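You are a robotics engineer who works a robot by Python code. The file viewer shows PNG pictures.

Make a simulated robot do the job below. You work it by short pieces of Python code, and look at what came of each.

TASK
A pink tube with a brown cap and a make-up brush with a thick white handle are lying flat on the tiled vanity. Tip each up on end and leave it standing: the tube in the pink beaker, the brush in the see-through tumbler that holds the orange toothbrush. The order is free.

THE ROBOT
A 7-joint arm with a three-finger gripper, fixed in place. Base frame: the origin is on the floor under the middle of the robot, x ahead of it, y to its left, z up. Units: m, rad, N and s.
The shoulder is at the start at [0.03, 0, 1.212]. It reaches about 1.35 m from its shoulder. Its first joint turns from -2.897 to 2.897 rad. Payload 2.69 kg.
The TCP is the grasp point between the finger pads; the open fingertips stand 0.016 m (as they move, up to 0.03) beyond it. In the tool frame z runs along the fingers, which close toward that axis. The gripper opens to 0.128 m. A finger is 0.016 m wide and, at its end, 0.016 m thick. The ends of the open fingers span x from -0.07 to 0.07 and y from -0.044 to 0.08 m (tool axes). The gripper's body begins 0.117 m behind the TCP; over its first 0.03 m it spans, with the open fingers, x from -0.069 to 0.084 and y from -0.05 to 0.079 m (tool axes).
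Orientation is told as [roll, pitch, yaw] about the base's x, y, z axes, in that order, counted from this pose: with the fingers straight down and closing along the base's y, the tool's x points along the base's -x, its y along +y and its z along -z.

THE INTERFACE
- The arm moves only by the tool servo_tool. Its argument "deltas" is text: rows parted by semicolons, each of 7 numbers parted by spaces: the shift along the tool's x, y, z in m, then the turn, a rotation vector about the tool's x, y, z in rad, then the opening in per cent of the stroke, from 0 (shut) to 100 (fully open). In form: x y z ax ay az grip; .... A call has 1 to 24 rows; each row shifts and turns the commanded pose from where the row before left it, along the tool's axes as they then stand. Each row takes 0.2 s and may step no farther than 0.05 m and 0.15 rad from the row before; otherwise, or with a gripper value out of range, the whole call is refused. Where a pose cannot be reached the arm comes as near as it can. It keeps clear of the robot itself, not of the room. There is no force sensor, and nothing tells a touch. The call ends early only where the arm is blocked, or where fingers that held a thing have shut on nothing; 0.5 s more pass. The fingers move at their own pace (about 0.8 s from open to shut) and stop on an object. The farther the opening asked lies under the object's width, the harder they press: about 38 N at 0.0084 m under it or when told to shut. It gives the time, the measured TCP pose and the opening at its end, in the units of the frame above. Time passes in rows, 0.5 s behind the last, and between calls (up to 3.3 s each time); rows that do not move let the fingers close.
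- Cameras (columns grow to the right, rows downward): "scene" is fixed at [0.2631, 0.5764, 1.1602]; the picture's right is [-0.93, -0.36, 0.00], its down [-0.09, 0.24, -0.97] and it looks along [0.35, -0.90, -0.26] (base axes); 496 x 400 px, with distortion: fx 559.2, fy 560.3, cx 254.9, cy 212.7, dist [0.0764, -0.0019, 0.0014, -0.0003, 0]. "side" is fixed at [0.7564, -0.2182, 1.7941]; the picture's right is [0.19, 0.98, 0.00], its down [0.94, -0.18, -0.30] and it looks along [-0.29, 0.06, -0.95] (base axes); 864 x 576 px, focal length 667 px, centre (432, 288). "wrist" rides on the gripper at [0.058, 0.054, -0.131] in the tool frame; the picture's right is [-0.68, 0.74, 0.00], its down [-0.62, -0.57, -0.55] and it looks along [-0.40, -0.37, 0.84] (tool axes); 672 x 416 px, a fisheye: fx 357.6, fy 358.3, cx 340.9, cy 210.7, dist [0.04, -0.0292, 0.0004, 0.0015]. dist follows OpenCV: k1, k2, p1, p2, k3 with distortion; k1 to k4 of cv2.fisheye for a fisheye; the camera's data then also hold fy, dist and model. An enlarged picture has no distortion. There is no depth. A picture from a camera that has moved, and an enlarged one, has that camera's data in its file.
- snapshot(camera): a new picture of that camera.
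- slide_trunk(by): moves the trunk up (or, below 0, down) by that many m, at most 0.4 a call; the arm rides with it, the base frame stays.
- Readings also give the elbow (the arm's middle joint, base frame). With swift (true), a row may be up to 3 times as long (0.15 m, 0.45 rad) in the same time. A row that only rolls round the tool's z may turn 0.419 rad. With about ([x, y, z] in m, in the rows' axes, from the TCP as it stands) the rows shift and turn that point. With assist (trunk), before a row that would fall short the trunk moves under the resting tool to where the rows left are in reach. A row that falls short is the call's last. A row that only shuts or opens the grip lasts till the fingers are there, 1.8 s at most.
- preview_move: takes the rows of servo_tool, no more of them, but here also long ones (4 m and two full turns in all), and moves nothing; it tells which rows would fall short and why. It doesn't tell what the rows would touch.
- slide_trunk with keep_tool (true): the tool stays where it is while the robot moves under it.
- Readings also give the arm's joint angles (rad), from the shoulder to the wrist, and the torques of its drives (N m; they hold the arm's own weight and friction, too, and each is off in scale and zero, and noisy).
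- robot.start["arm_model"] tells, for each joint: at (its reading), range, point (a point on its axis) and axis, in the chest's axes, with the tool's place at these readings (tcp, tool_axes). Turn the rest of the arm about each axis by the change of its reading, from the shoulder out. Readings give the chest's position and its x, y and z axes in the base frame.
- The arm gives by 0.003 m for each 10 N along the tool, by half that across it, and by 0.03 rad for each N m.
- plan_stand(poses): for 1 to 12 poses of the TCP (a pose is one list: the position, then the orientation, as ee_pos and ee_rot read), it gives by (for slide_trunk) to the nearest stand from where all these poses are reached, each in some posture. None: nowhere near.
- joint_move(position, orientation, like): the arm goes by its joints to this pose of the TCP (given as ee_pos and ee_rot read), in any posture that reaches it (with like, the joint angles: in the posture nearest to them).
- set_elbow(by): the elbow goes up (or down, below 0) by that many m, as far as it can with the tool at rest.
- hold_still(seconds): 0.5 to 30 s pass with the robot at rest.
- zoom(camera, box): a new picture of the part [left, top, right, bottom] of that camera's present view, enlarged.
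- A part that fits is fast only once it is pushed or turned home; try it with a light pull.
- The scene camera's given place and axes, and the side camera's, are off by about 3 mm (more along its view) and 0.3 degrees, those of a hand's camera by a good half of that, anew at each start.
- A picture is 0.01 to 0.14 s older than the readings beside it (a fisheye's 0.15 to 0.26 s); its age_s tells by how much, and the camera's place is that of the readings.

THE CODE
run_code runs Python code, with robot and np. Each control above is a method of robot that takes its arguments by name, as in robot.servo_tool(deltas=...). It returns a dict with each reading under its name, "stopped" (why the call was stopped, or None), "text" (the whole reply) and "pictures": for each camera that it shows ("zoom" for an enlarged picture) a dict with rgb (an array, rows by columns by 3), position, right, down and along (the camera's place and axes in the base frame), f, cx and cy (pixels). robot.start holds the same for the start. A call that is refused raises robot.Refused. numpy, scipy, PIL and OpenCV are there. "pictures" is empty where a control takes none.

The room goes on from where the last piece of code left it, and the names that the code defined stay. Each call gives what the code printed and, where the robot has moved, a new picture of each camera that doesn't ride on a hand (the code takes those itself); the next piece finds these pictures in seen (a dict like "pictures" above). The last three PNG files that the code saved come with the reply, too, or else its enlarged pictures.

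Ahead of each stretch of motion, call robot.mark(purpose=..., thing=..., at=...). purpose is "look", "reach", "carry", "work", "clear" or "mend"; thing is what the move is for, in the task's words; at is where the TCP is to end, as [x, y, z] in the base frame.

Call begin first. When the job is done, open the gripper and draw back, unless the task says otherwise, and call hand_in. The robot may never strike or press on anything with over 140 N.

Request:
begin()

```text
The code runs in /workdir/runs/start0.
time: 0.0
ee_pos: [0.2972, -0.4596, 1.0635]
ee_rot: [-0.002, -0.001, 0.001]
opening: 0.1278
joint angles: [1.044, 0.019, 0.471, 1.967, 0.0, 0.684, -1.044]
joint torques: [-0.58, -27.55, -25.01, -13.43, 0.03, 0.18, -0.06]
elbow: [0.1186, -0.1527, 1.7136]
trunk travel left (down, up): [-0.159, 0.191]
chest position: [-0.0002, 0.0002, 1.211]
chest axes: [[1.0, 0.0003, 0.0], [-0.0003, 1.0, 0.0], [0.0, 0.0, 1.0]]
at 0 s; pictures: scene, side
```

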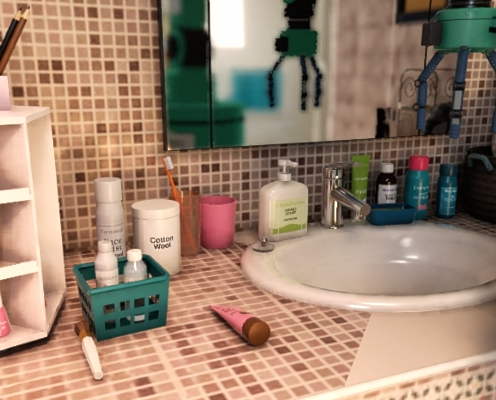

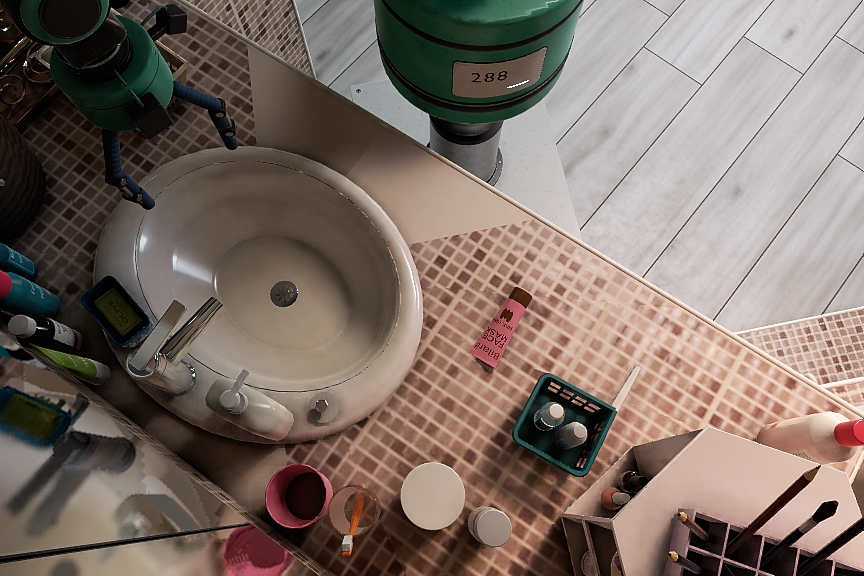

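```python
import json
print({k:v for k,v in robot.start.items() if k not in ('pictures',)})
for c,p in robot.start['pictures'].items():
    print(c,{k:v for k,v in p.items() if k!='rgb'})
z1=robot.zoom(camera='side',box=[440,260,680,420])
z2=robot.zoom(camera='side',box=[230,430,450,576])
z3=robot.zoom(camera='scene',box=[120,140,270,280])
for z in (z1,z2,z3):
    print(z['text'],{k:v for k,v in z['pictures']['zoom'].items() if k!='rgb'},z['pictures']['zoom']['rgb'].shape)
```

```text
{'stopped': None, 'text': 'time: 0.0\nee_pos: [0.2972, -0.4596, 1.0635]\nee_rot: [-0.002, -0.001, 0.001]\nopening: 0.1278\njoint angles: [1.044, 0.019, 0.471, 1.967, 0.0, 0.684, -1.044]\njoint torques: [-0.58, -27.55, -25.01, -13.43, 0.03, 0.18, -0.06]\nelbow: [0.1186, -0.1527, 1.7136]\ntrunk travel left (down, up): [-0.159, 0.191]\nchest position: [-0.0002, 0.0002, 1.211]\nchest axes: [[1.0, 0.0003, 0.0], [-0.0003, 1.0, 0.0], [0.0, 0.0, 1.0]]', 'time': 0.0, 'ee_pos': [0.2972, -0.4596, 1.0635], 'ee_rot': [-0.002, -0.001, 0.001], 'opening': 0.1278, 'joint angles': [1.044, 0.019, 0.471, 1.967, 0.0, 0.684, -1.044], 'joint torques': [-0.58, -27.55, -25.01, -13.43, 0.03, 0.18, -0.06], 'elbow': [0.1186, -0.1527, 1.7136], 'trunk travel left (down, up)': [-0.159, 0.191], 'chest position': [-0.0002, 0.0002, 1.211], 'chest axes': [[1.0, 0.0003, 0.0], [-0.0003, 1.0, 0.0], [0.0, 0.0, 1.0]], 'arm_model': {'at': [1.04371, 0.01902, 0.47159, 1.96629, -0.00017, 0.68452, -1.04388], 'range': [[-2.86234, 2.86234], [-1.46608, 2.05949], [-0.45379, 1.65806], [0.03491, 2.56563], [-2.86234, 2.86234], [-2.00713, 2.00713], [-3.00197, 3.00197]], 'point': [[0.03, 0.0001, -0.1777], [0.0299, 0.0001, 0.0003], [0.0326, -0.0045, 0.2758], [0.1179, -0.151, 0.4977], [0.1872, -0.2701, 0.4001], [0.2973, -0.4592, 0.1321], [0.2973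, -0.4592, 0.0621]], 'axis': [[0.0, 0.0, -1.0], [0.8643, 0.5031, 0.0], [0.8643, 0.5031, 0.0], [0.8643, 0.5031, 0.0], [0.3182, -0.5466, -0.7746], [0.8642, 0.5032, -0.0001], [0.0, -0.0001, -1.0]], 'slides': [False, False, False, False, False, False, False], 'tcp': [0.2973, -0.4592, -0.1479], 'tool_axes': [[-1.0, -0.0002, 0.0], [-0.0002, 1.0, -0.0001], [0.0, -0.0001, -1.0]]}}
scene {'position': array([0.2631, 0.5764, 1.1602]), 'right': array([-0.9329, -0.36  ,  0.    ]), 'down': array([-0.0933,  0.2419, -0.9658]), 'along': array([ 0.3477, -0.901 , -0.2593]), 'f': 559.2, 'cx': 254.9, 'cy': 212.7, 'fy': 560.3, 'dist': array([ 0.0764, -0.0019,  0.0014, -0.0003,  0.    ]), 'model': 'radial', 'age_s': 0.106}
wrist {'position': array([ 0.2403, -0.4042,  1.194 ]), 'right': array([ 6.751e-01,  7.377e-01, -4.000e-04]), 'down': array([ 0.6172, -0.5645,  0.5481]), 'along': array([ 0.4041, -0.3702, -0.8364]), 'f': 357.6, 'cx': 340.9, 'cy': 210.7, 'fy': 358.3, 'dist': array([ 0.04  , -0.0292,  0.0004,  0.0015]), 'model': 'fisheye', 'age_s': 0.178}
side {'position': array([ 0.7564, -0.2182,  1.7941]), 'right': array([0.1868, 0.9824, 0.    ]), 'down': array([ 0.9376, -0.1782, -0.2986]), 'along': array([-0.2934,  0.0558, -0.9544]), 'f': 667.0, 'cx': 432.0, 'cy': 288.0, 'age_s': 0.075}
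3.60 times; it has an f, cx and cy of its own {'position': array([ 0.7564, -0.2182,  1.7941]), 'right': array([0.1868, 0.9824, 0.    ]), 'down': array([ 0.9376, -0.1782, -0.2986]), 'along': array([-0.2934,  0.0558, -0.9544]), 'f': 2401.1, 'cx': -28.8, 'cy': 100.8, 'age_s': 0.075} (576, 864, 3)
3.93 times; it has an f, cx and cy of its own {'position': array([ 0.7564, -0.2182,  1.7941]), 'right': array([0.1868, 0.9824, 0.    ]), 'down': array([ 0.9376, -0.1782, -0.2986]), 'along': array([-0.2934,  0.0558, -0.9544]), 'f': 2619.4, 'cx': 793.3, 'cy': -555.1, 'age_s': 0.075} (576, 864, 3)
2.83 times; it has an f, cx and cy of its own {'position': array([0.2631, 0.5764, 1.1602]), 'right': array([-0.9329, -0.36  ,  0.    ]), 'down': array([-0.0933,  0.2419, -0.9658]), 'along': array([ 0.3477, -0.901 , -0.2593]), 'f': 1579.8, 'cx': 416.2, 'cy': 204.7, 'age_s': 0.106} (394, 496, 3)
at 0 s; pictures: 002_zoom.png, 003_zoom.png, 004_zoom.png
```

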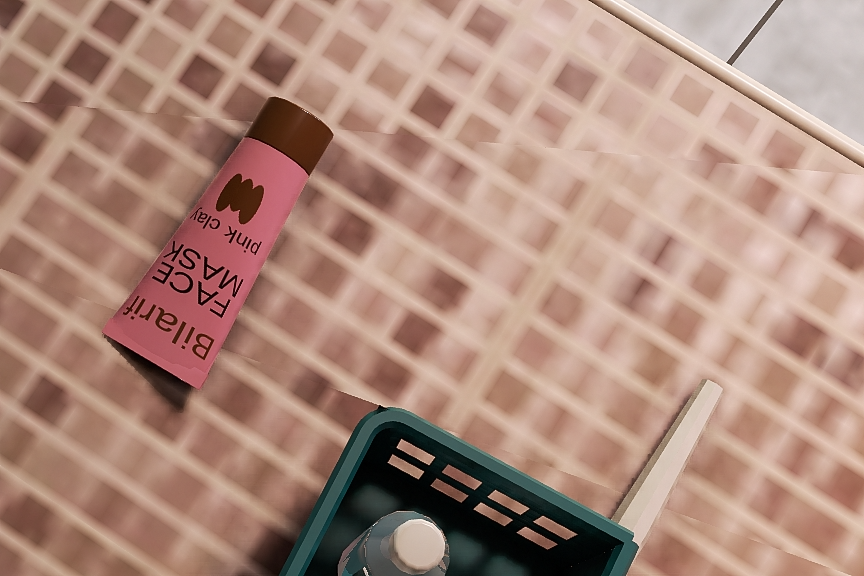

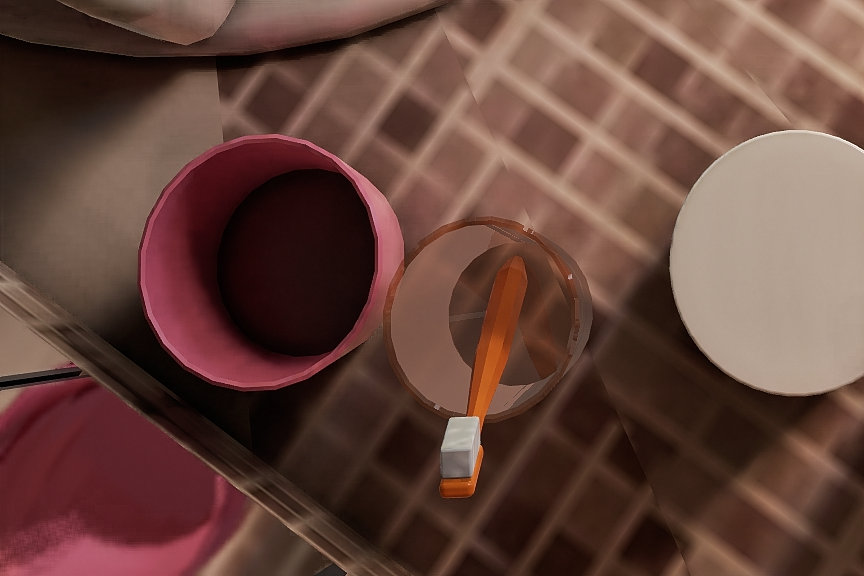

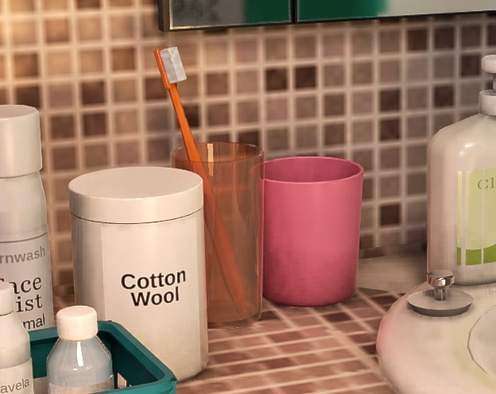

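```python
from PIL import Image
import cv2
def Z(cam,box,name,scale=1):
    z=robot.zoom(camera=cam,box=box)['pictures']['zoom']
    z=dict(z)
    if scale!=1:
        z['rgb']=cv2.resize(z['rgb'],None,fx=scale,fy=scale,interpolation=cv2.INTER_CUBIC)
        z['f']*=scale; z['cx']=(z['cx'])*scale; z['cy']=(z['cy'])*scale
    Image.fromarray(z['rgb']).save(name+'.png')
    return z
sA=z1['pictures']['zoom']; sB=z2['pictures']['zoom']
cT=Z('scene',[195,285,285,357],'cT',2)
cB=Z('scene',[45,305,145,385],'cB',2)
cC=Z('scene',[145,145,265,265],'cC',2)
for c in (cT,cB,cC): print(c['rgb'].shape,c['f'],c['cx'],c['cy'])
```

```text
(788, 992, 3) 6178.0 659.8 -794.2
(788, 992, 3) 5567.0 2068.2 -904.2
(788, 992, 3) 3684.8 823.8 444.6
at 0 s; pictures: cT.png, cB.png, cC.png
```

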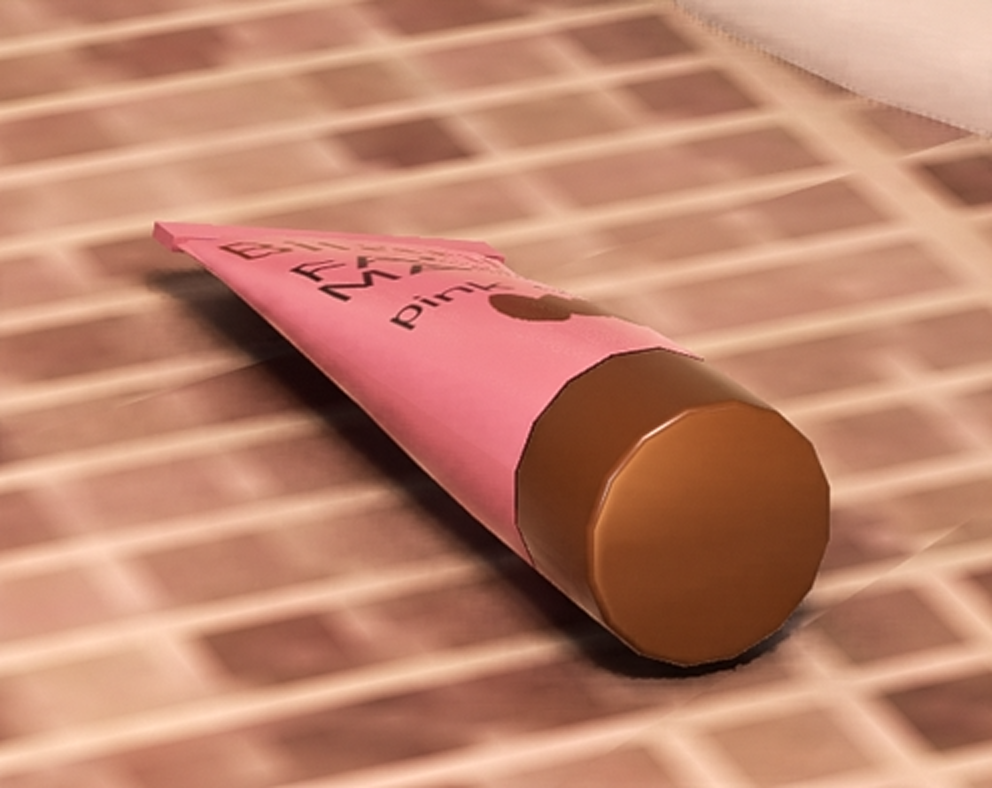

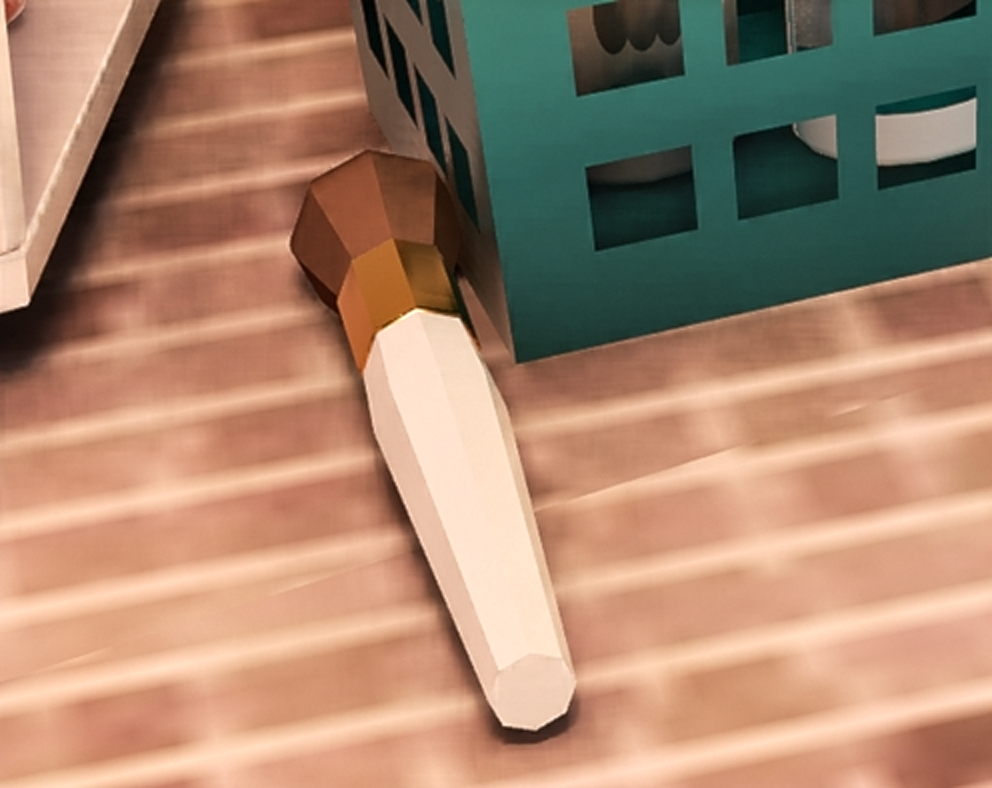

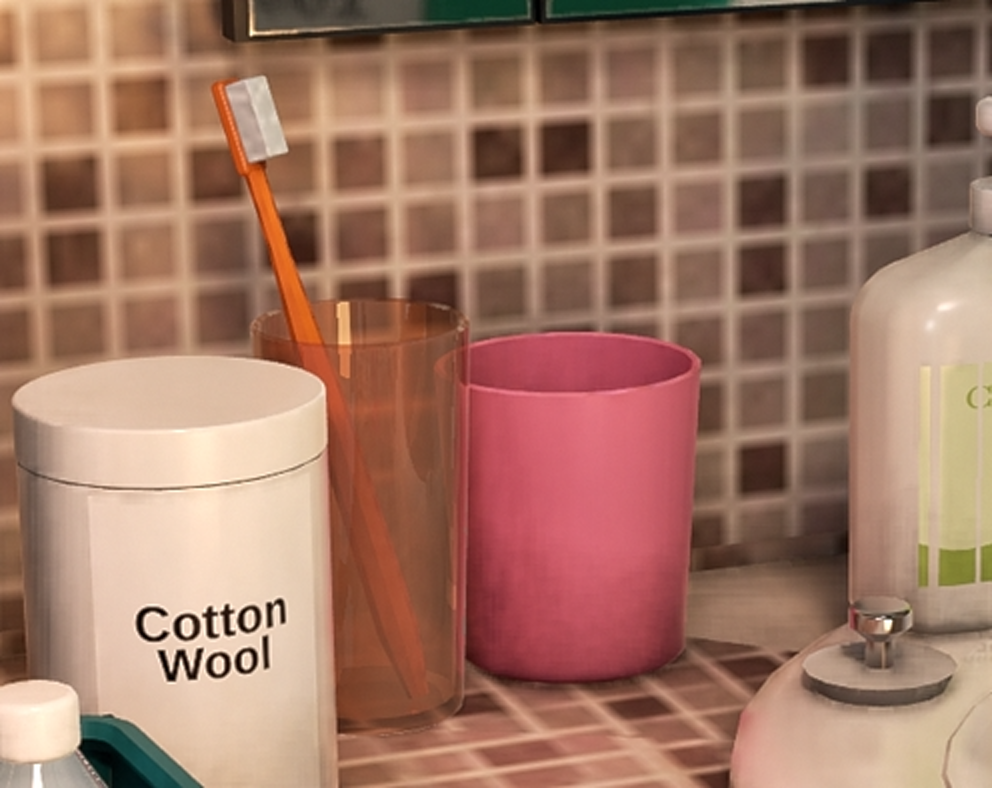

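```python
np.set_printoptions(precision=4,suppress=True)
def ray(c,u,v):
    fy=c.get('fy',c['f'])
    if 'dist' in c:
        K=np.array([[c['f'],0,c['cx']],[0,fy,c['cy']],[0,0,1]])
        p=np.array([[[u,v]]],float)
        if c['model']=='fisheye': x,y=cv2.fisheye.undistortPoints(p,K,np.array(c['dist'],float))[0,0]
        else: x,y=cv2.undistortPoints(p,K,np.array(c['dist'],float))[0,0]
    else: x,y=(u-c['cx'])/c['f'],(v-c['cy'])/fy
    d=np.array(c['along'])+x*np.array(c['right'])+y*np.array(c['down'])
    return np.array(c['position']),d/np.linalg.norm(d)
def proj(c,P):
    P=np.atleast_2d(np.array(P,float))-c['position']
    Q=np.stack([P@c['right'],P@c['down'],P@c['along']],1)
    fy=c.get('fy',c['f'])
    K=np.array([[c['f'],0,c['cx']],[0,fy,c['cy']],[0,0,1]])
    if 'dist' in c:
        if c['model']=='fisheye': return cv2.fisheye.projectPoints(Q[None],np.zeros(3),np.zeros(3),K,np.array(c['dist'],float))[0].reshape(-1,2)
        return cv2.projectPoints(Q,np.zeros(3),np.zeros(3),K,np.array(c['dist'],float))[0].reshape(-1,2)
    return np.stack([Q[:,0]/Q[:,2]*c['f']+c['cx'],Q[:,1]/Q[:,2]*fy+c['cy']],1)
def tri(*obs):
    A=np.zeros((3,3));b=np.zeros(3);R=[]
    for c,u,v in obs:
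        o,d=ray(c,u,v);M=np.eye(3)-np.outer(d,d);A+=M;b+=M@o;R.append((o,M))
    P=np.linalg.solve(A,b)
    return P,np.array([np.linalg.norm(M@(P-o)) for o,M in R])
def onz(c,u,v,z):
    o,d=ray(c,u,v);return o+d*(z-o[2])/d[2]
S0=robot.start['pictures']['side'];C0=robot.start['pictures']['scene'];W0=robot.start['pictures']['wrist']
print('crimp1',tri((sA,202,388),(cT,160,230)))
print('crimp2',tri((sA,103,333),(cT,488,245)))
print('capend',tri((sA,303,118),(cT,710,533)))
print('brush end',tri((sA,713,385),(cB,534,692)))
print('beaker rim c',tri((sB,259,262),(cC,568,362)))
print('tumbler rim c',tri((sB,483,319),(cC,360,322)))
print('tooth top',tri((sB,457,492),(cC,222,82)))
print('tooth bot',tri((sB,516,258),(cC,420,700)))
print('cotton top',tri((sB,797,262),(cC,170,392)))
Image.fromarray(W0['rgb']).resize((1344,832)).save('w0.png')
Image.fromarray(C0['rgb']).resize((1488,1200),Image.BICUBIC).save('c0.png')
Image.fromarray(S0['rgb']).resize((1728,1152),Image.BICUBIC).save('s0.png')
```

```text
crimp1 (array([ 0.5939, -0.0928,  0.822 ]), array([0.0025, 0.0025]))
crimp2 (array([ 0.5617, -0.1267,  0.8106]), array([0.0024, 0.0024]))
capend (array([ 0.4916, -0.0269,  0.829 ]), array([0.0017, 0.0017]))
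brush end (array([0.6318, 0.1131, 0.8202]), array([0.0024, 0.0024]))
beaker rim c (array([ 0.7207, -0.3905,  0.8989]), array([0.0026, 0.0026]))
tumbler rim c (array([ 0.7517, -0.3187,  0.9242]), array([0.0029, 0.0029]))
tooth top (array([ 0.797 , -0.3259,  0.9887]), array([0.0029, 0.0029]))
tooth bot (array([ 0.7339, -0.316 ,  0.815 ]), array([0.0021, 0.0021]))
cotton top (array([ 0.7533, -0.2185,  0.9276]), array([0.003, 0.003]))
at 0 s; pictures: w0.png, c0.png, s0.png
```

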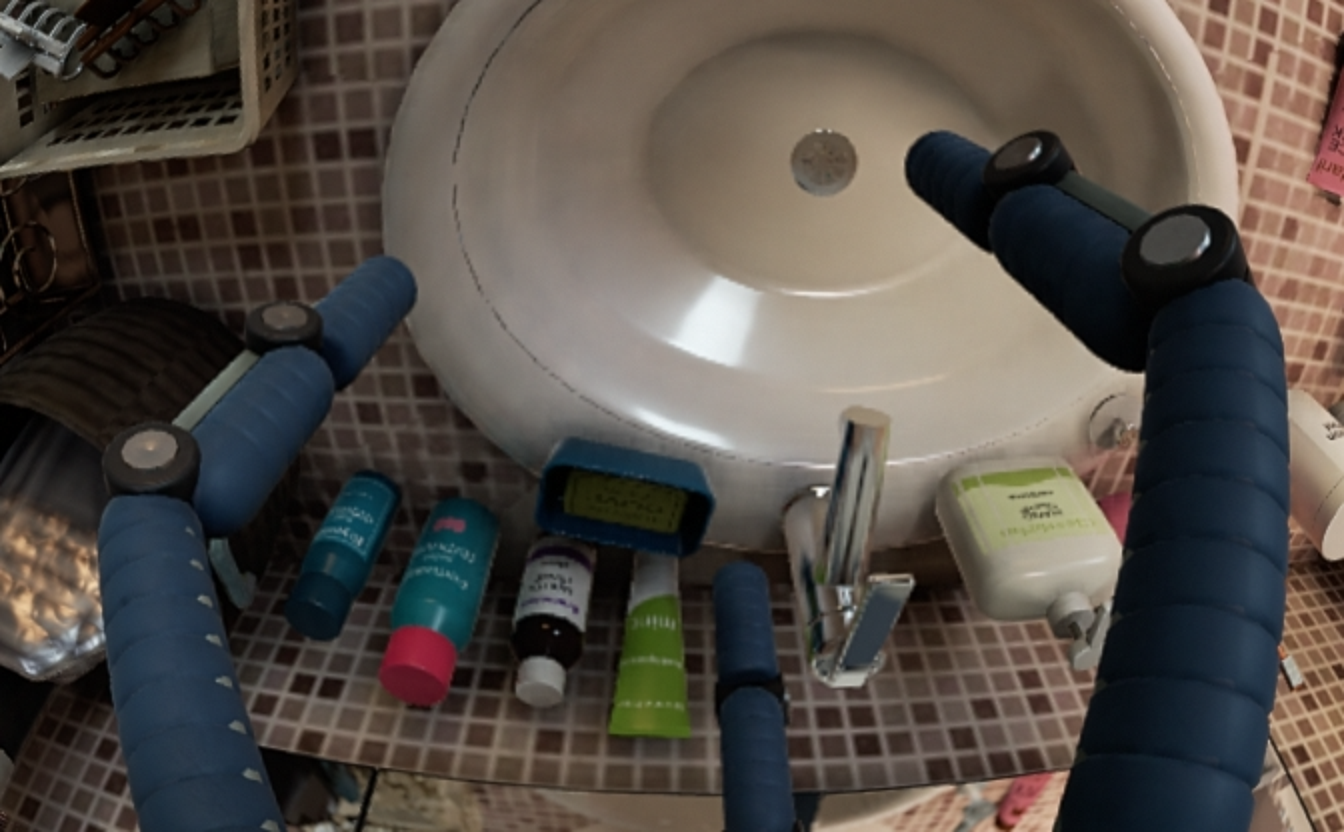

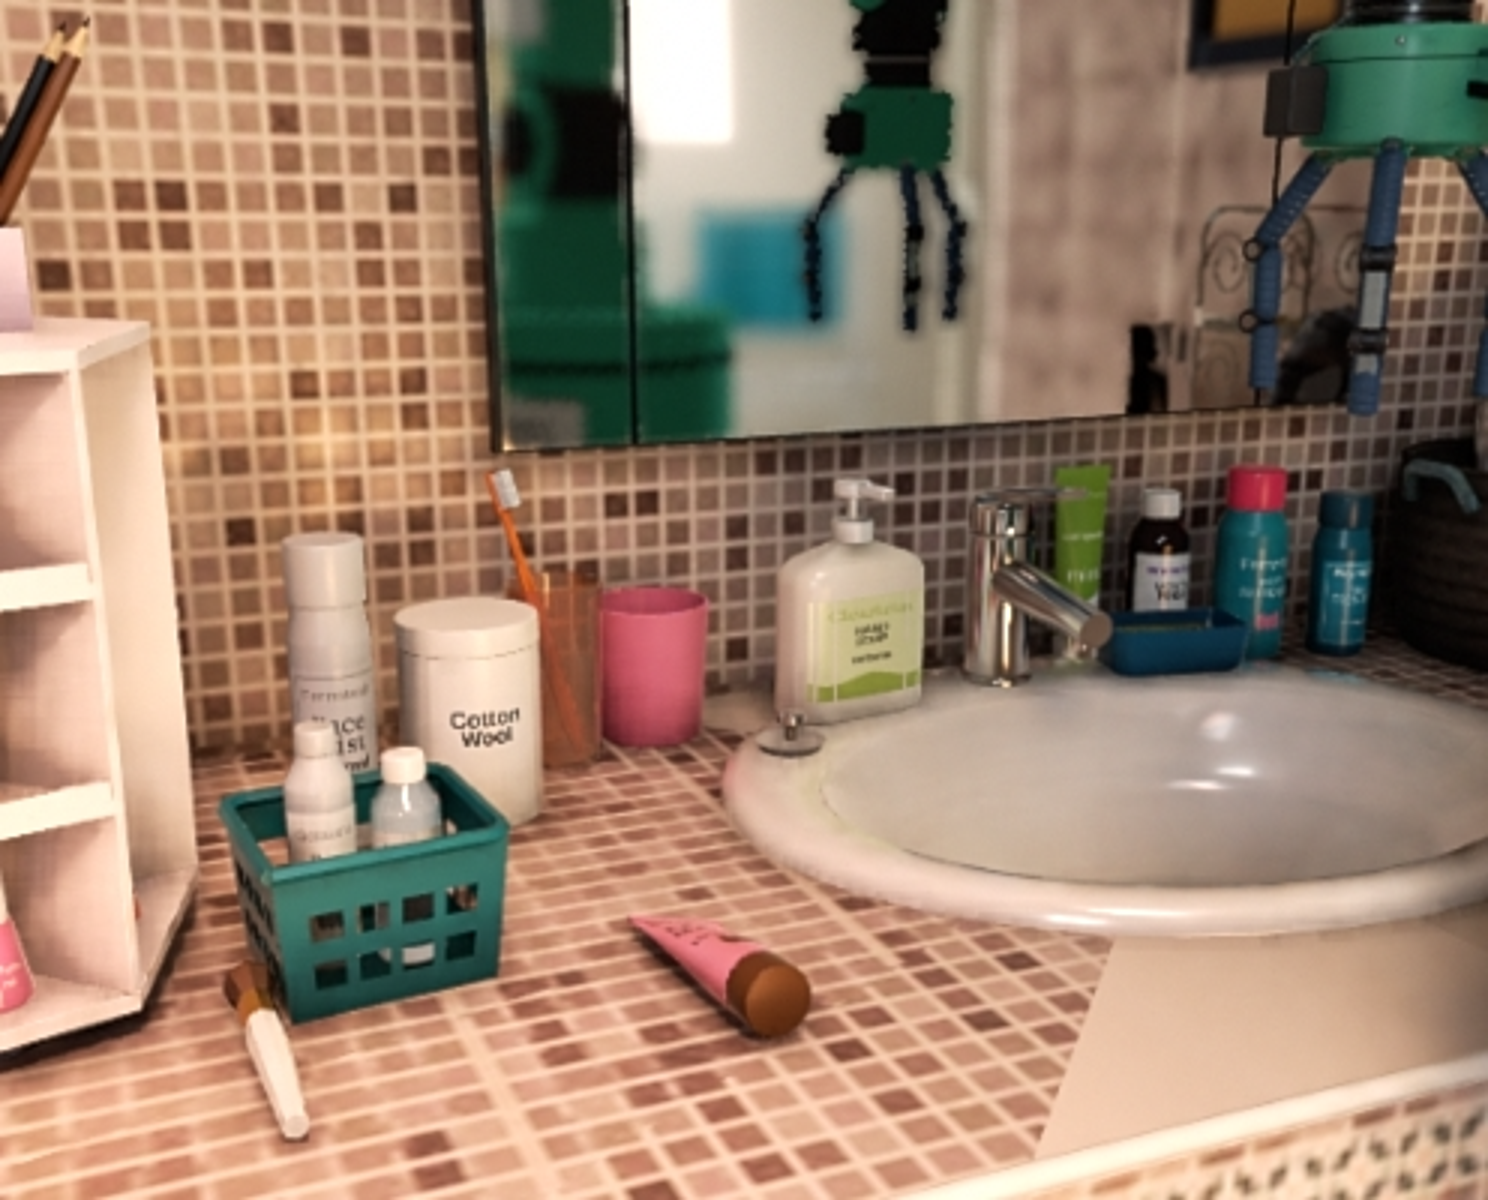

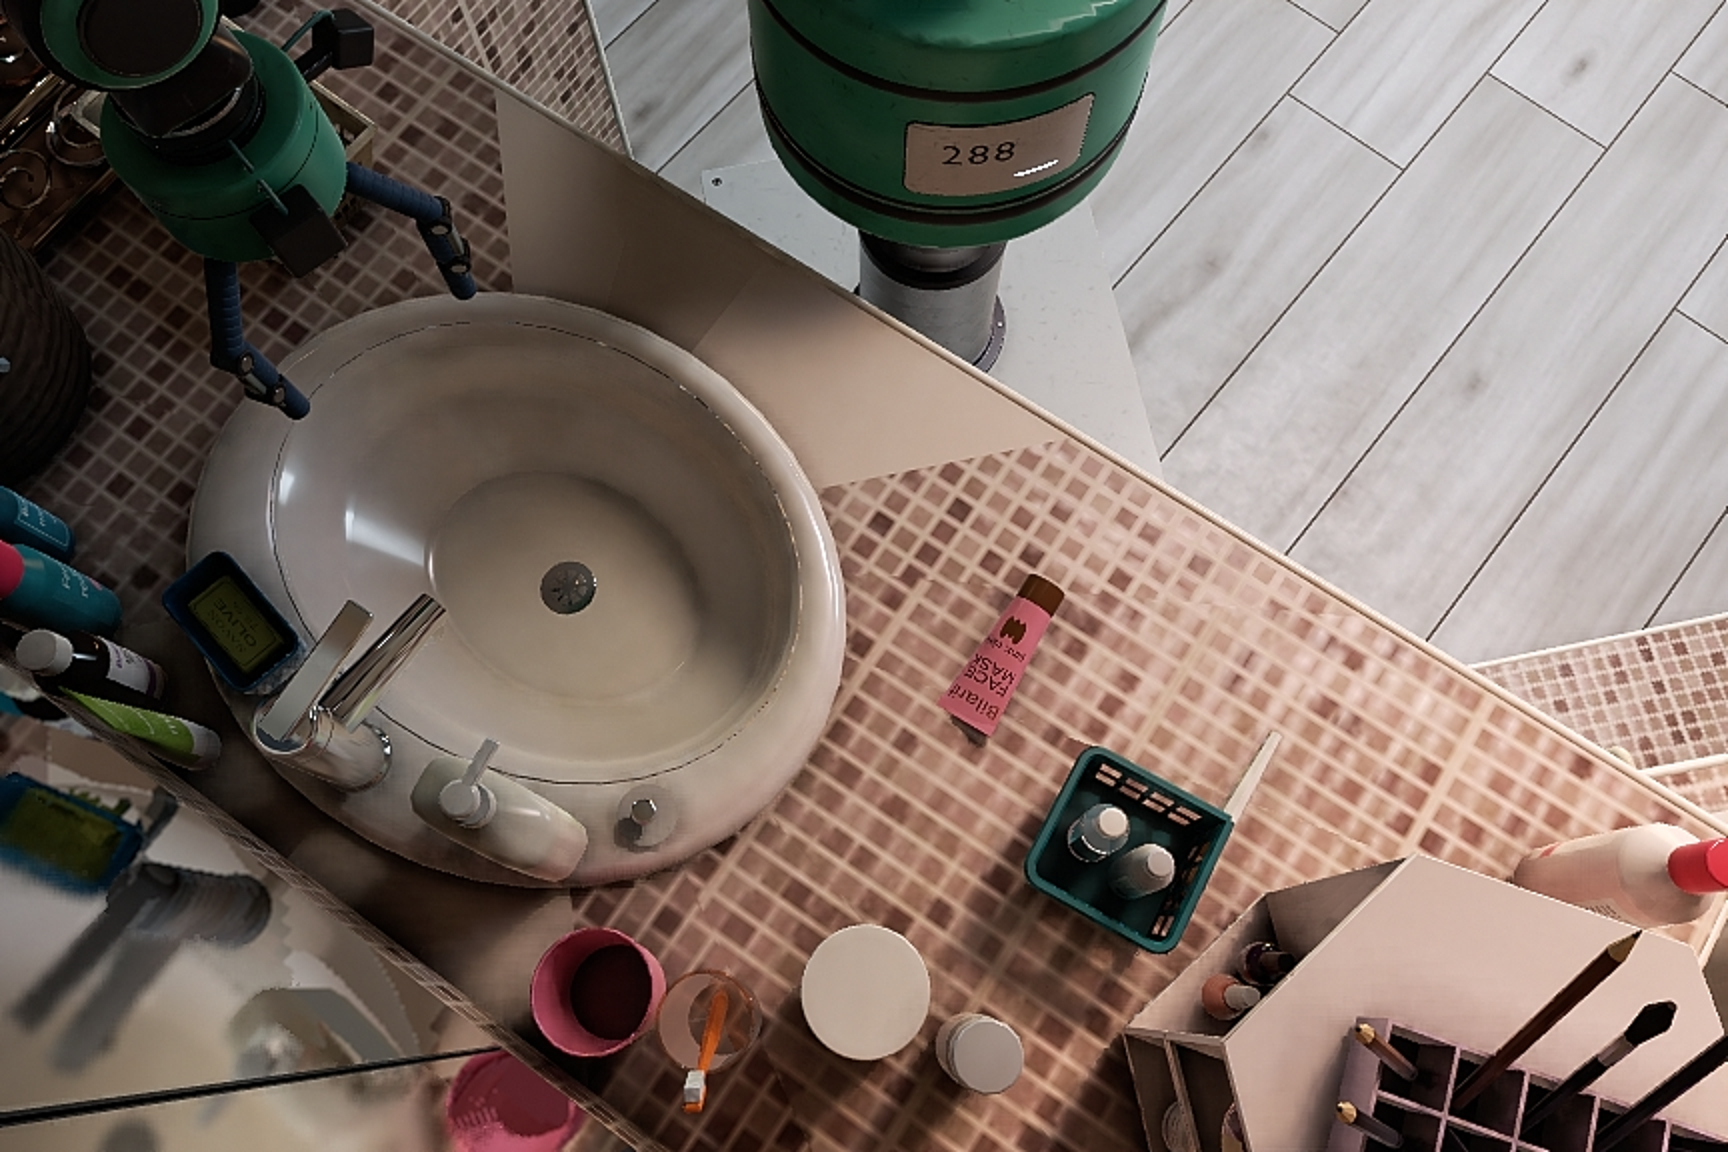

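```python
cG=Z('scene',[346,0,496,150],'cG',2)
sG=Z('side',[20,0,290,220],'sG',1.5)
sK=Z('side',[500,350,680,490],'sK',1.5)
for c in (cG,sG,sK): print(c['rgb'].shape,c['f'],c['cx'],c['cy'])
from scipy.spatial.transform import Rotation as Rot
R0=np.diag([-1.,1,-1])
def rpy2R(r): return Rot.from_euler('xyz',r).as_matrix()@R0
def R2rpy(R): return Rot.from_matrix(R@R0.T).as_euler('xyz')
p0=np.array(robot.start['ee_pos']);Rs=rpy2R(robot.start['ee_rot'])
tips=np.array([[0,0.072,0.008],[0.0623,-0.036,0.008],[-0.0623,-0.036,0.008]])
T=p0+tips@Rs.T
print(T)
print(proj(cG,T),proj(sG,T),proj(W0,T)*2)
```

```text
(788, 992, 3) 2977.6 -377.2 1117.8
(864, 1296, 3) 2619.45 1696.6499999999999 1131.0
(864, 1296, 3) 4116.299999999999 -327.15 -382.65
[[ 0.2971 -0.3876  1.0554]
 [ 0.2349 -0.4957  1.0555]
 [ 0.3595 -0.4956  1.0556]]
[[657.1972 674.5296]
 [871.0584 646.6195]
 [481.2343 632.4558]] [[900.9745 563.7134]
 [546.1545 450.2613]
 [569.8601 798.8779]] [[934.1673 170.4673]
 [361.4888 296.8409]
 [728.5143 596.7729]]
at 0 s; pictures: cG.png, sG.png, sK.png
```

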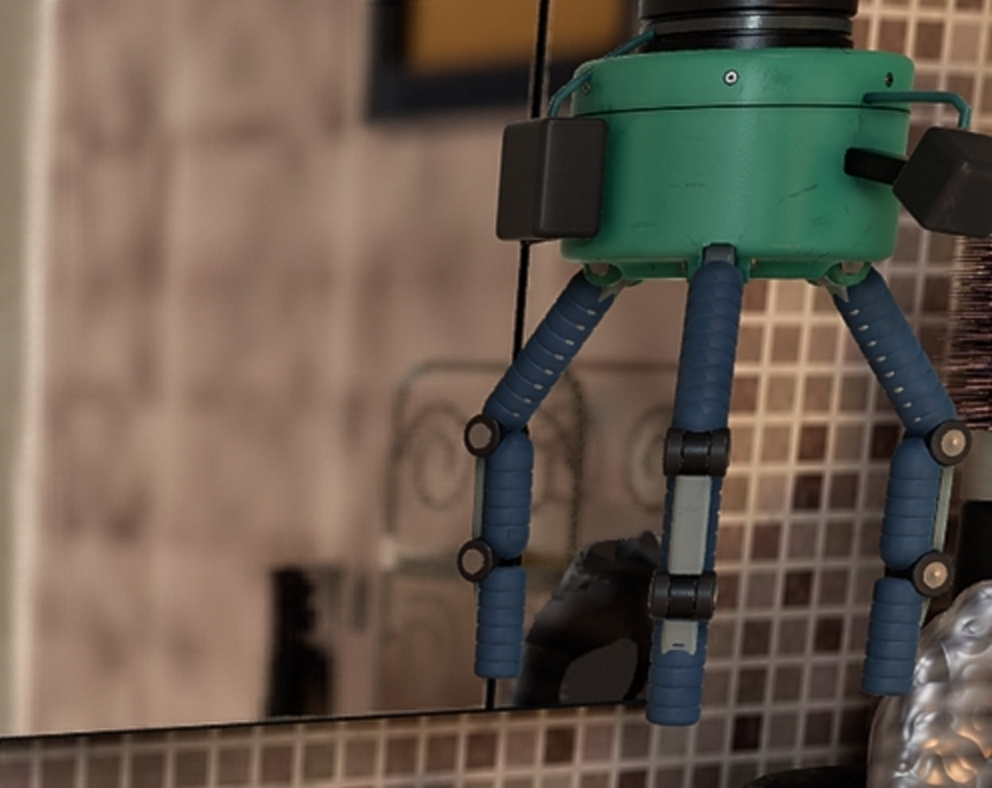

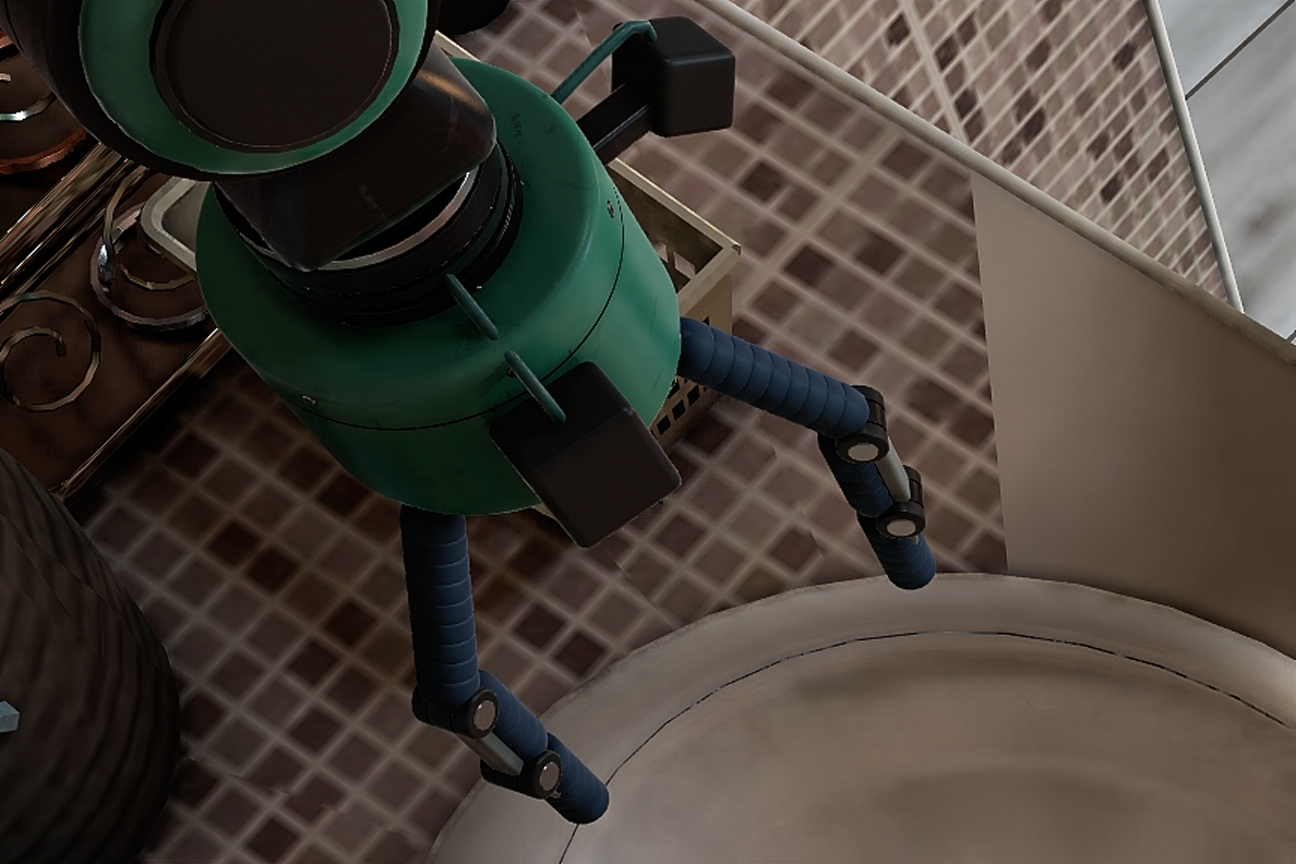

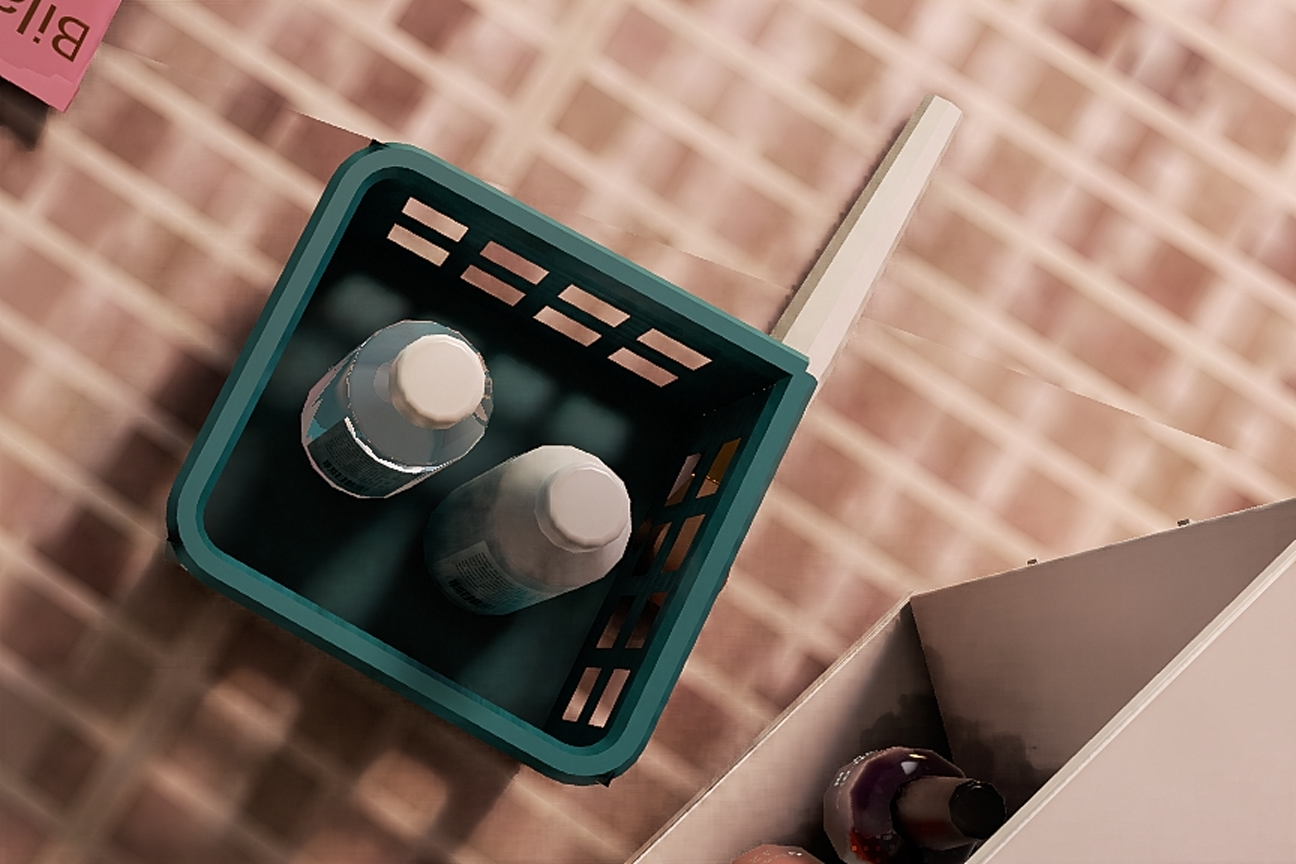

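```python
cK=Z('scene',[55,165,195,345],'cK',2.5)
sS=Z('side',[110,280,350,450],'sS',1.5)
cS=Z('scene',[245,145,395,265],'cS',2.5)
for c in (cK,sS,cS): print(c['rgb'].shape,c['f'],c['cx'],c['cy'])
```

```text
(985, 1240, 3) 3082.25 1329.25 261.75
(864, 1296, 3) 3389.8500000000004 1674.6000000000001 40.650000000000006
(985, 1240, 3) 4606.0 86.25 555.75
at 0 s; pictures: cK.png, sS.png, cS.png
```

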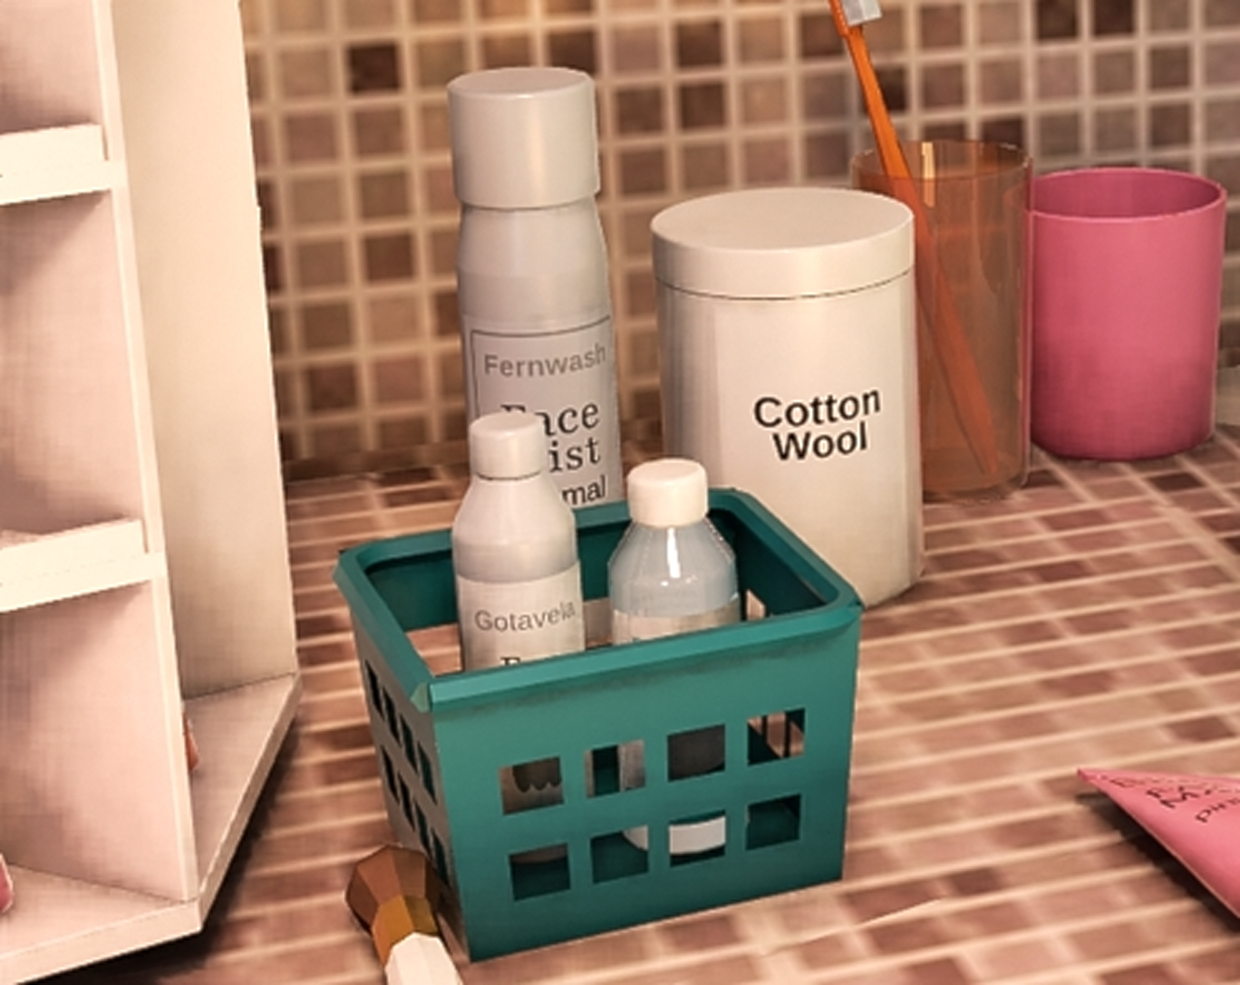

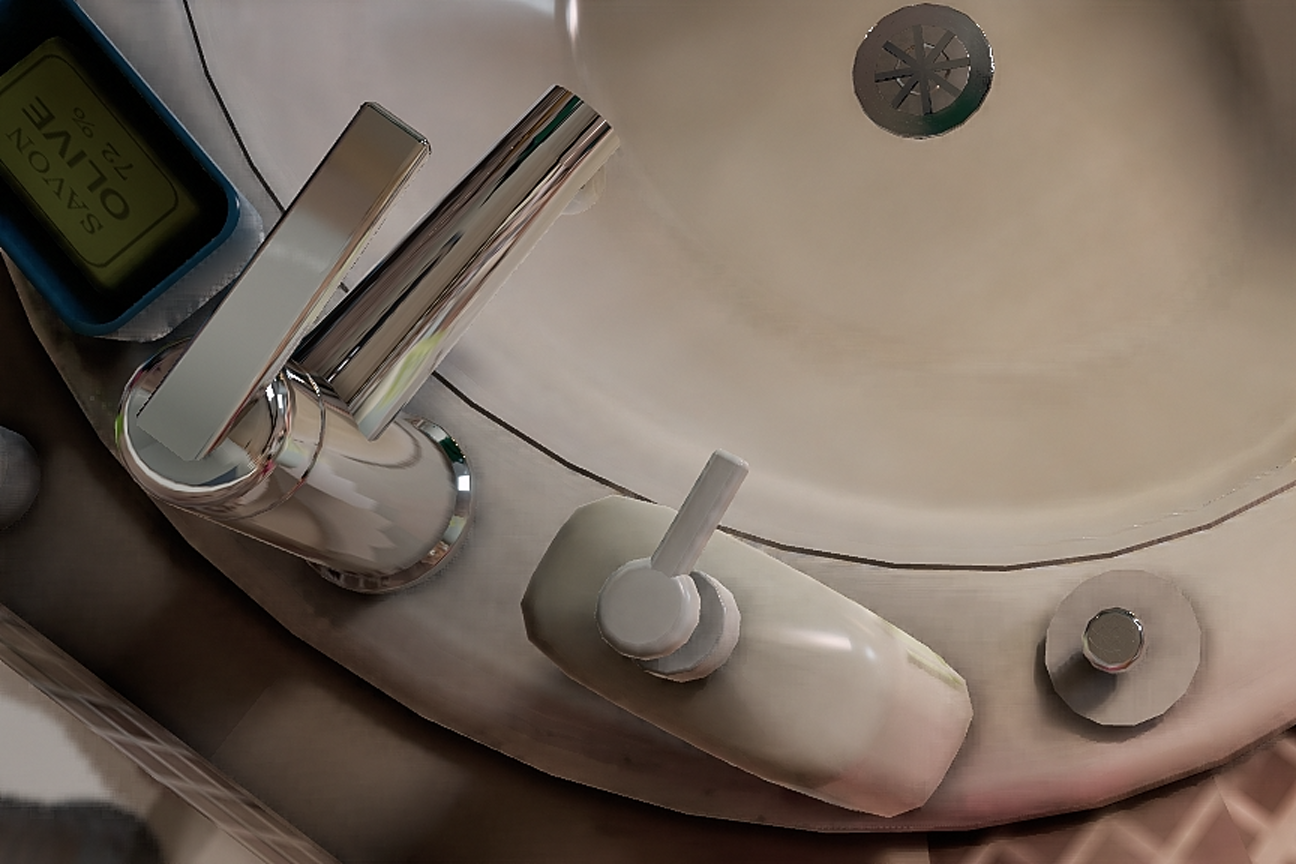

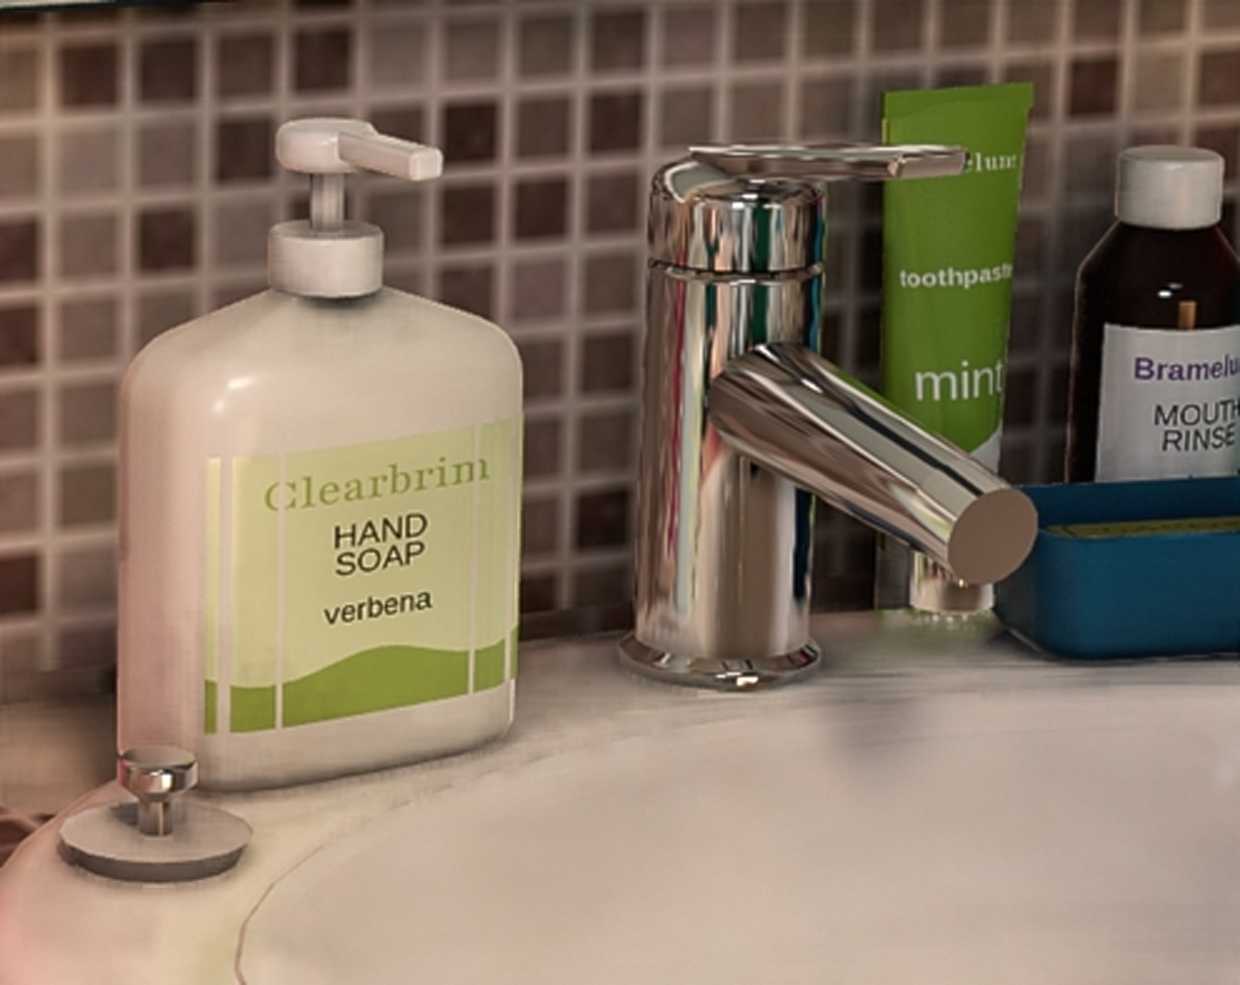

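```python
wS=Z('wrist',[370,180,600,360],'wS',2)
sO=Z('side',[390,400,760,576],'sO',1.5)
sT=Z('side',[450,275,560,380],'sT',1.5)
for c in (wS,sO,sT): print(c['rgb'].shape,{k:v for k,v in c.items() if k!='rgb'})
```

```text
(1344, 1344, 3) {'position': array([ 0.2403, -0.4042,  1.194 ]), 'right': array([ 0.6751,  0.7377, -0.0004]), 'down': array([ 0.6172, -0.5645,  0.5481]), 'along': array([ 0.4041, -0.3702, -0.8364]), 'f': 1571.6, 'cx': -128.8, 'cy': 329.4, 'age_s': 0.178}
(864, 1296, 3) {'position': array([ 0.7564, -0.2182,  1.7941]), 'right': array([0.1868, 0.9824, 0.    ]), 'down': array([ 0.9376, -0.1782, -0.2986]), 'along': array([-0.2934,  0.0558, -0.9544]), 'f': 2336.25, 'cx': 147.14999999999998, 'cy': -144.75, 'age_s': 0.075}
(864, 1296, 3) {'position': array([ 0.7564, -0.2182,  1.7941]), 'right': array([0.1868, 0.9824, 0.    ]), 'down': array([ 0.9376, -0.1782, -0.2986]), 'along': array([-0.2934,  0.0558, -0.9544]), 'f': 5488.35, 'cx': 47.25, 'cy': 106.94999999999999, 'age_s': 0.075}
at 0 s; pictures: wS.png, sO.png, sT.png
```

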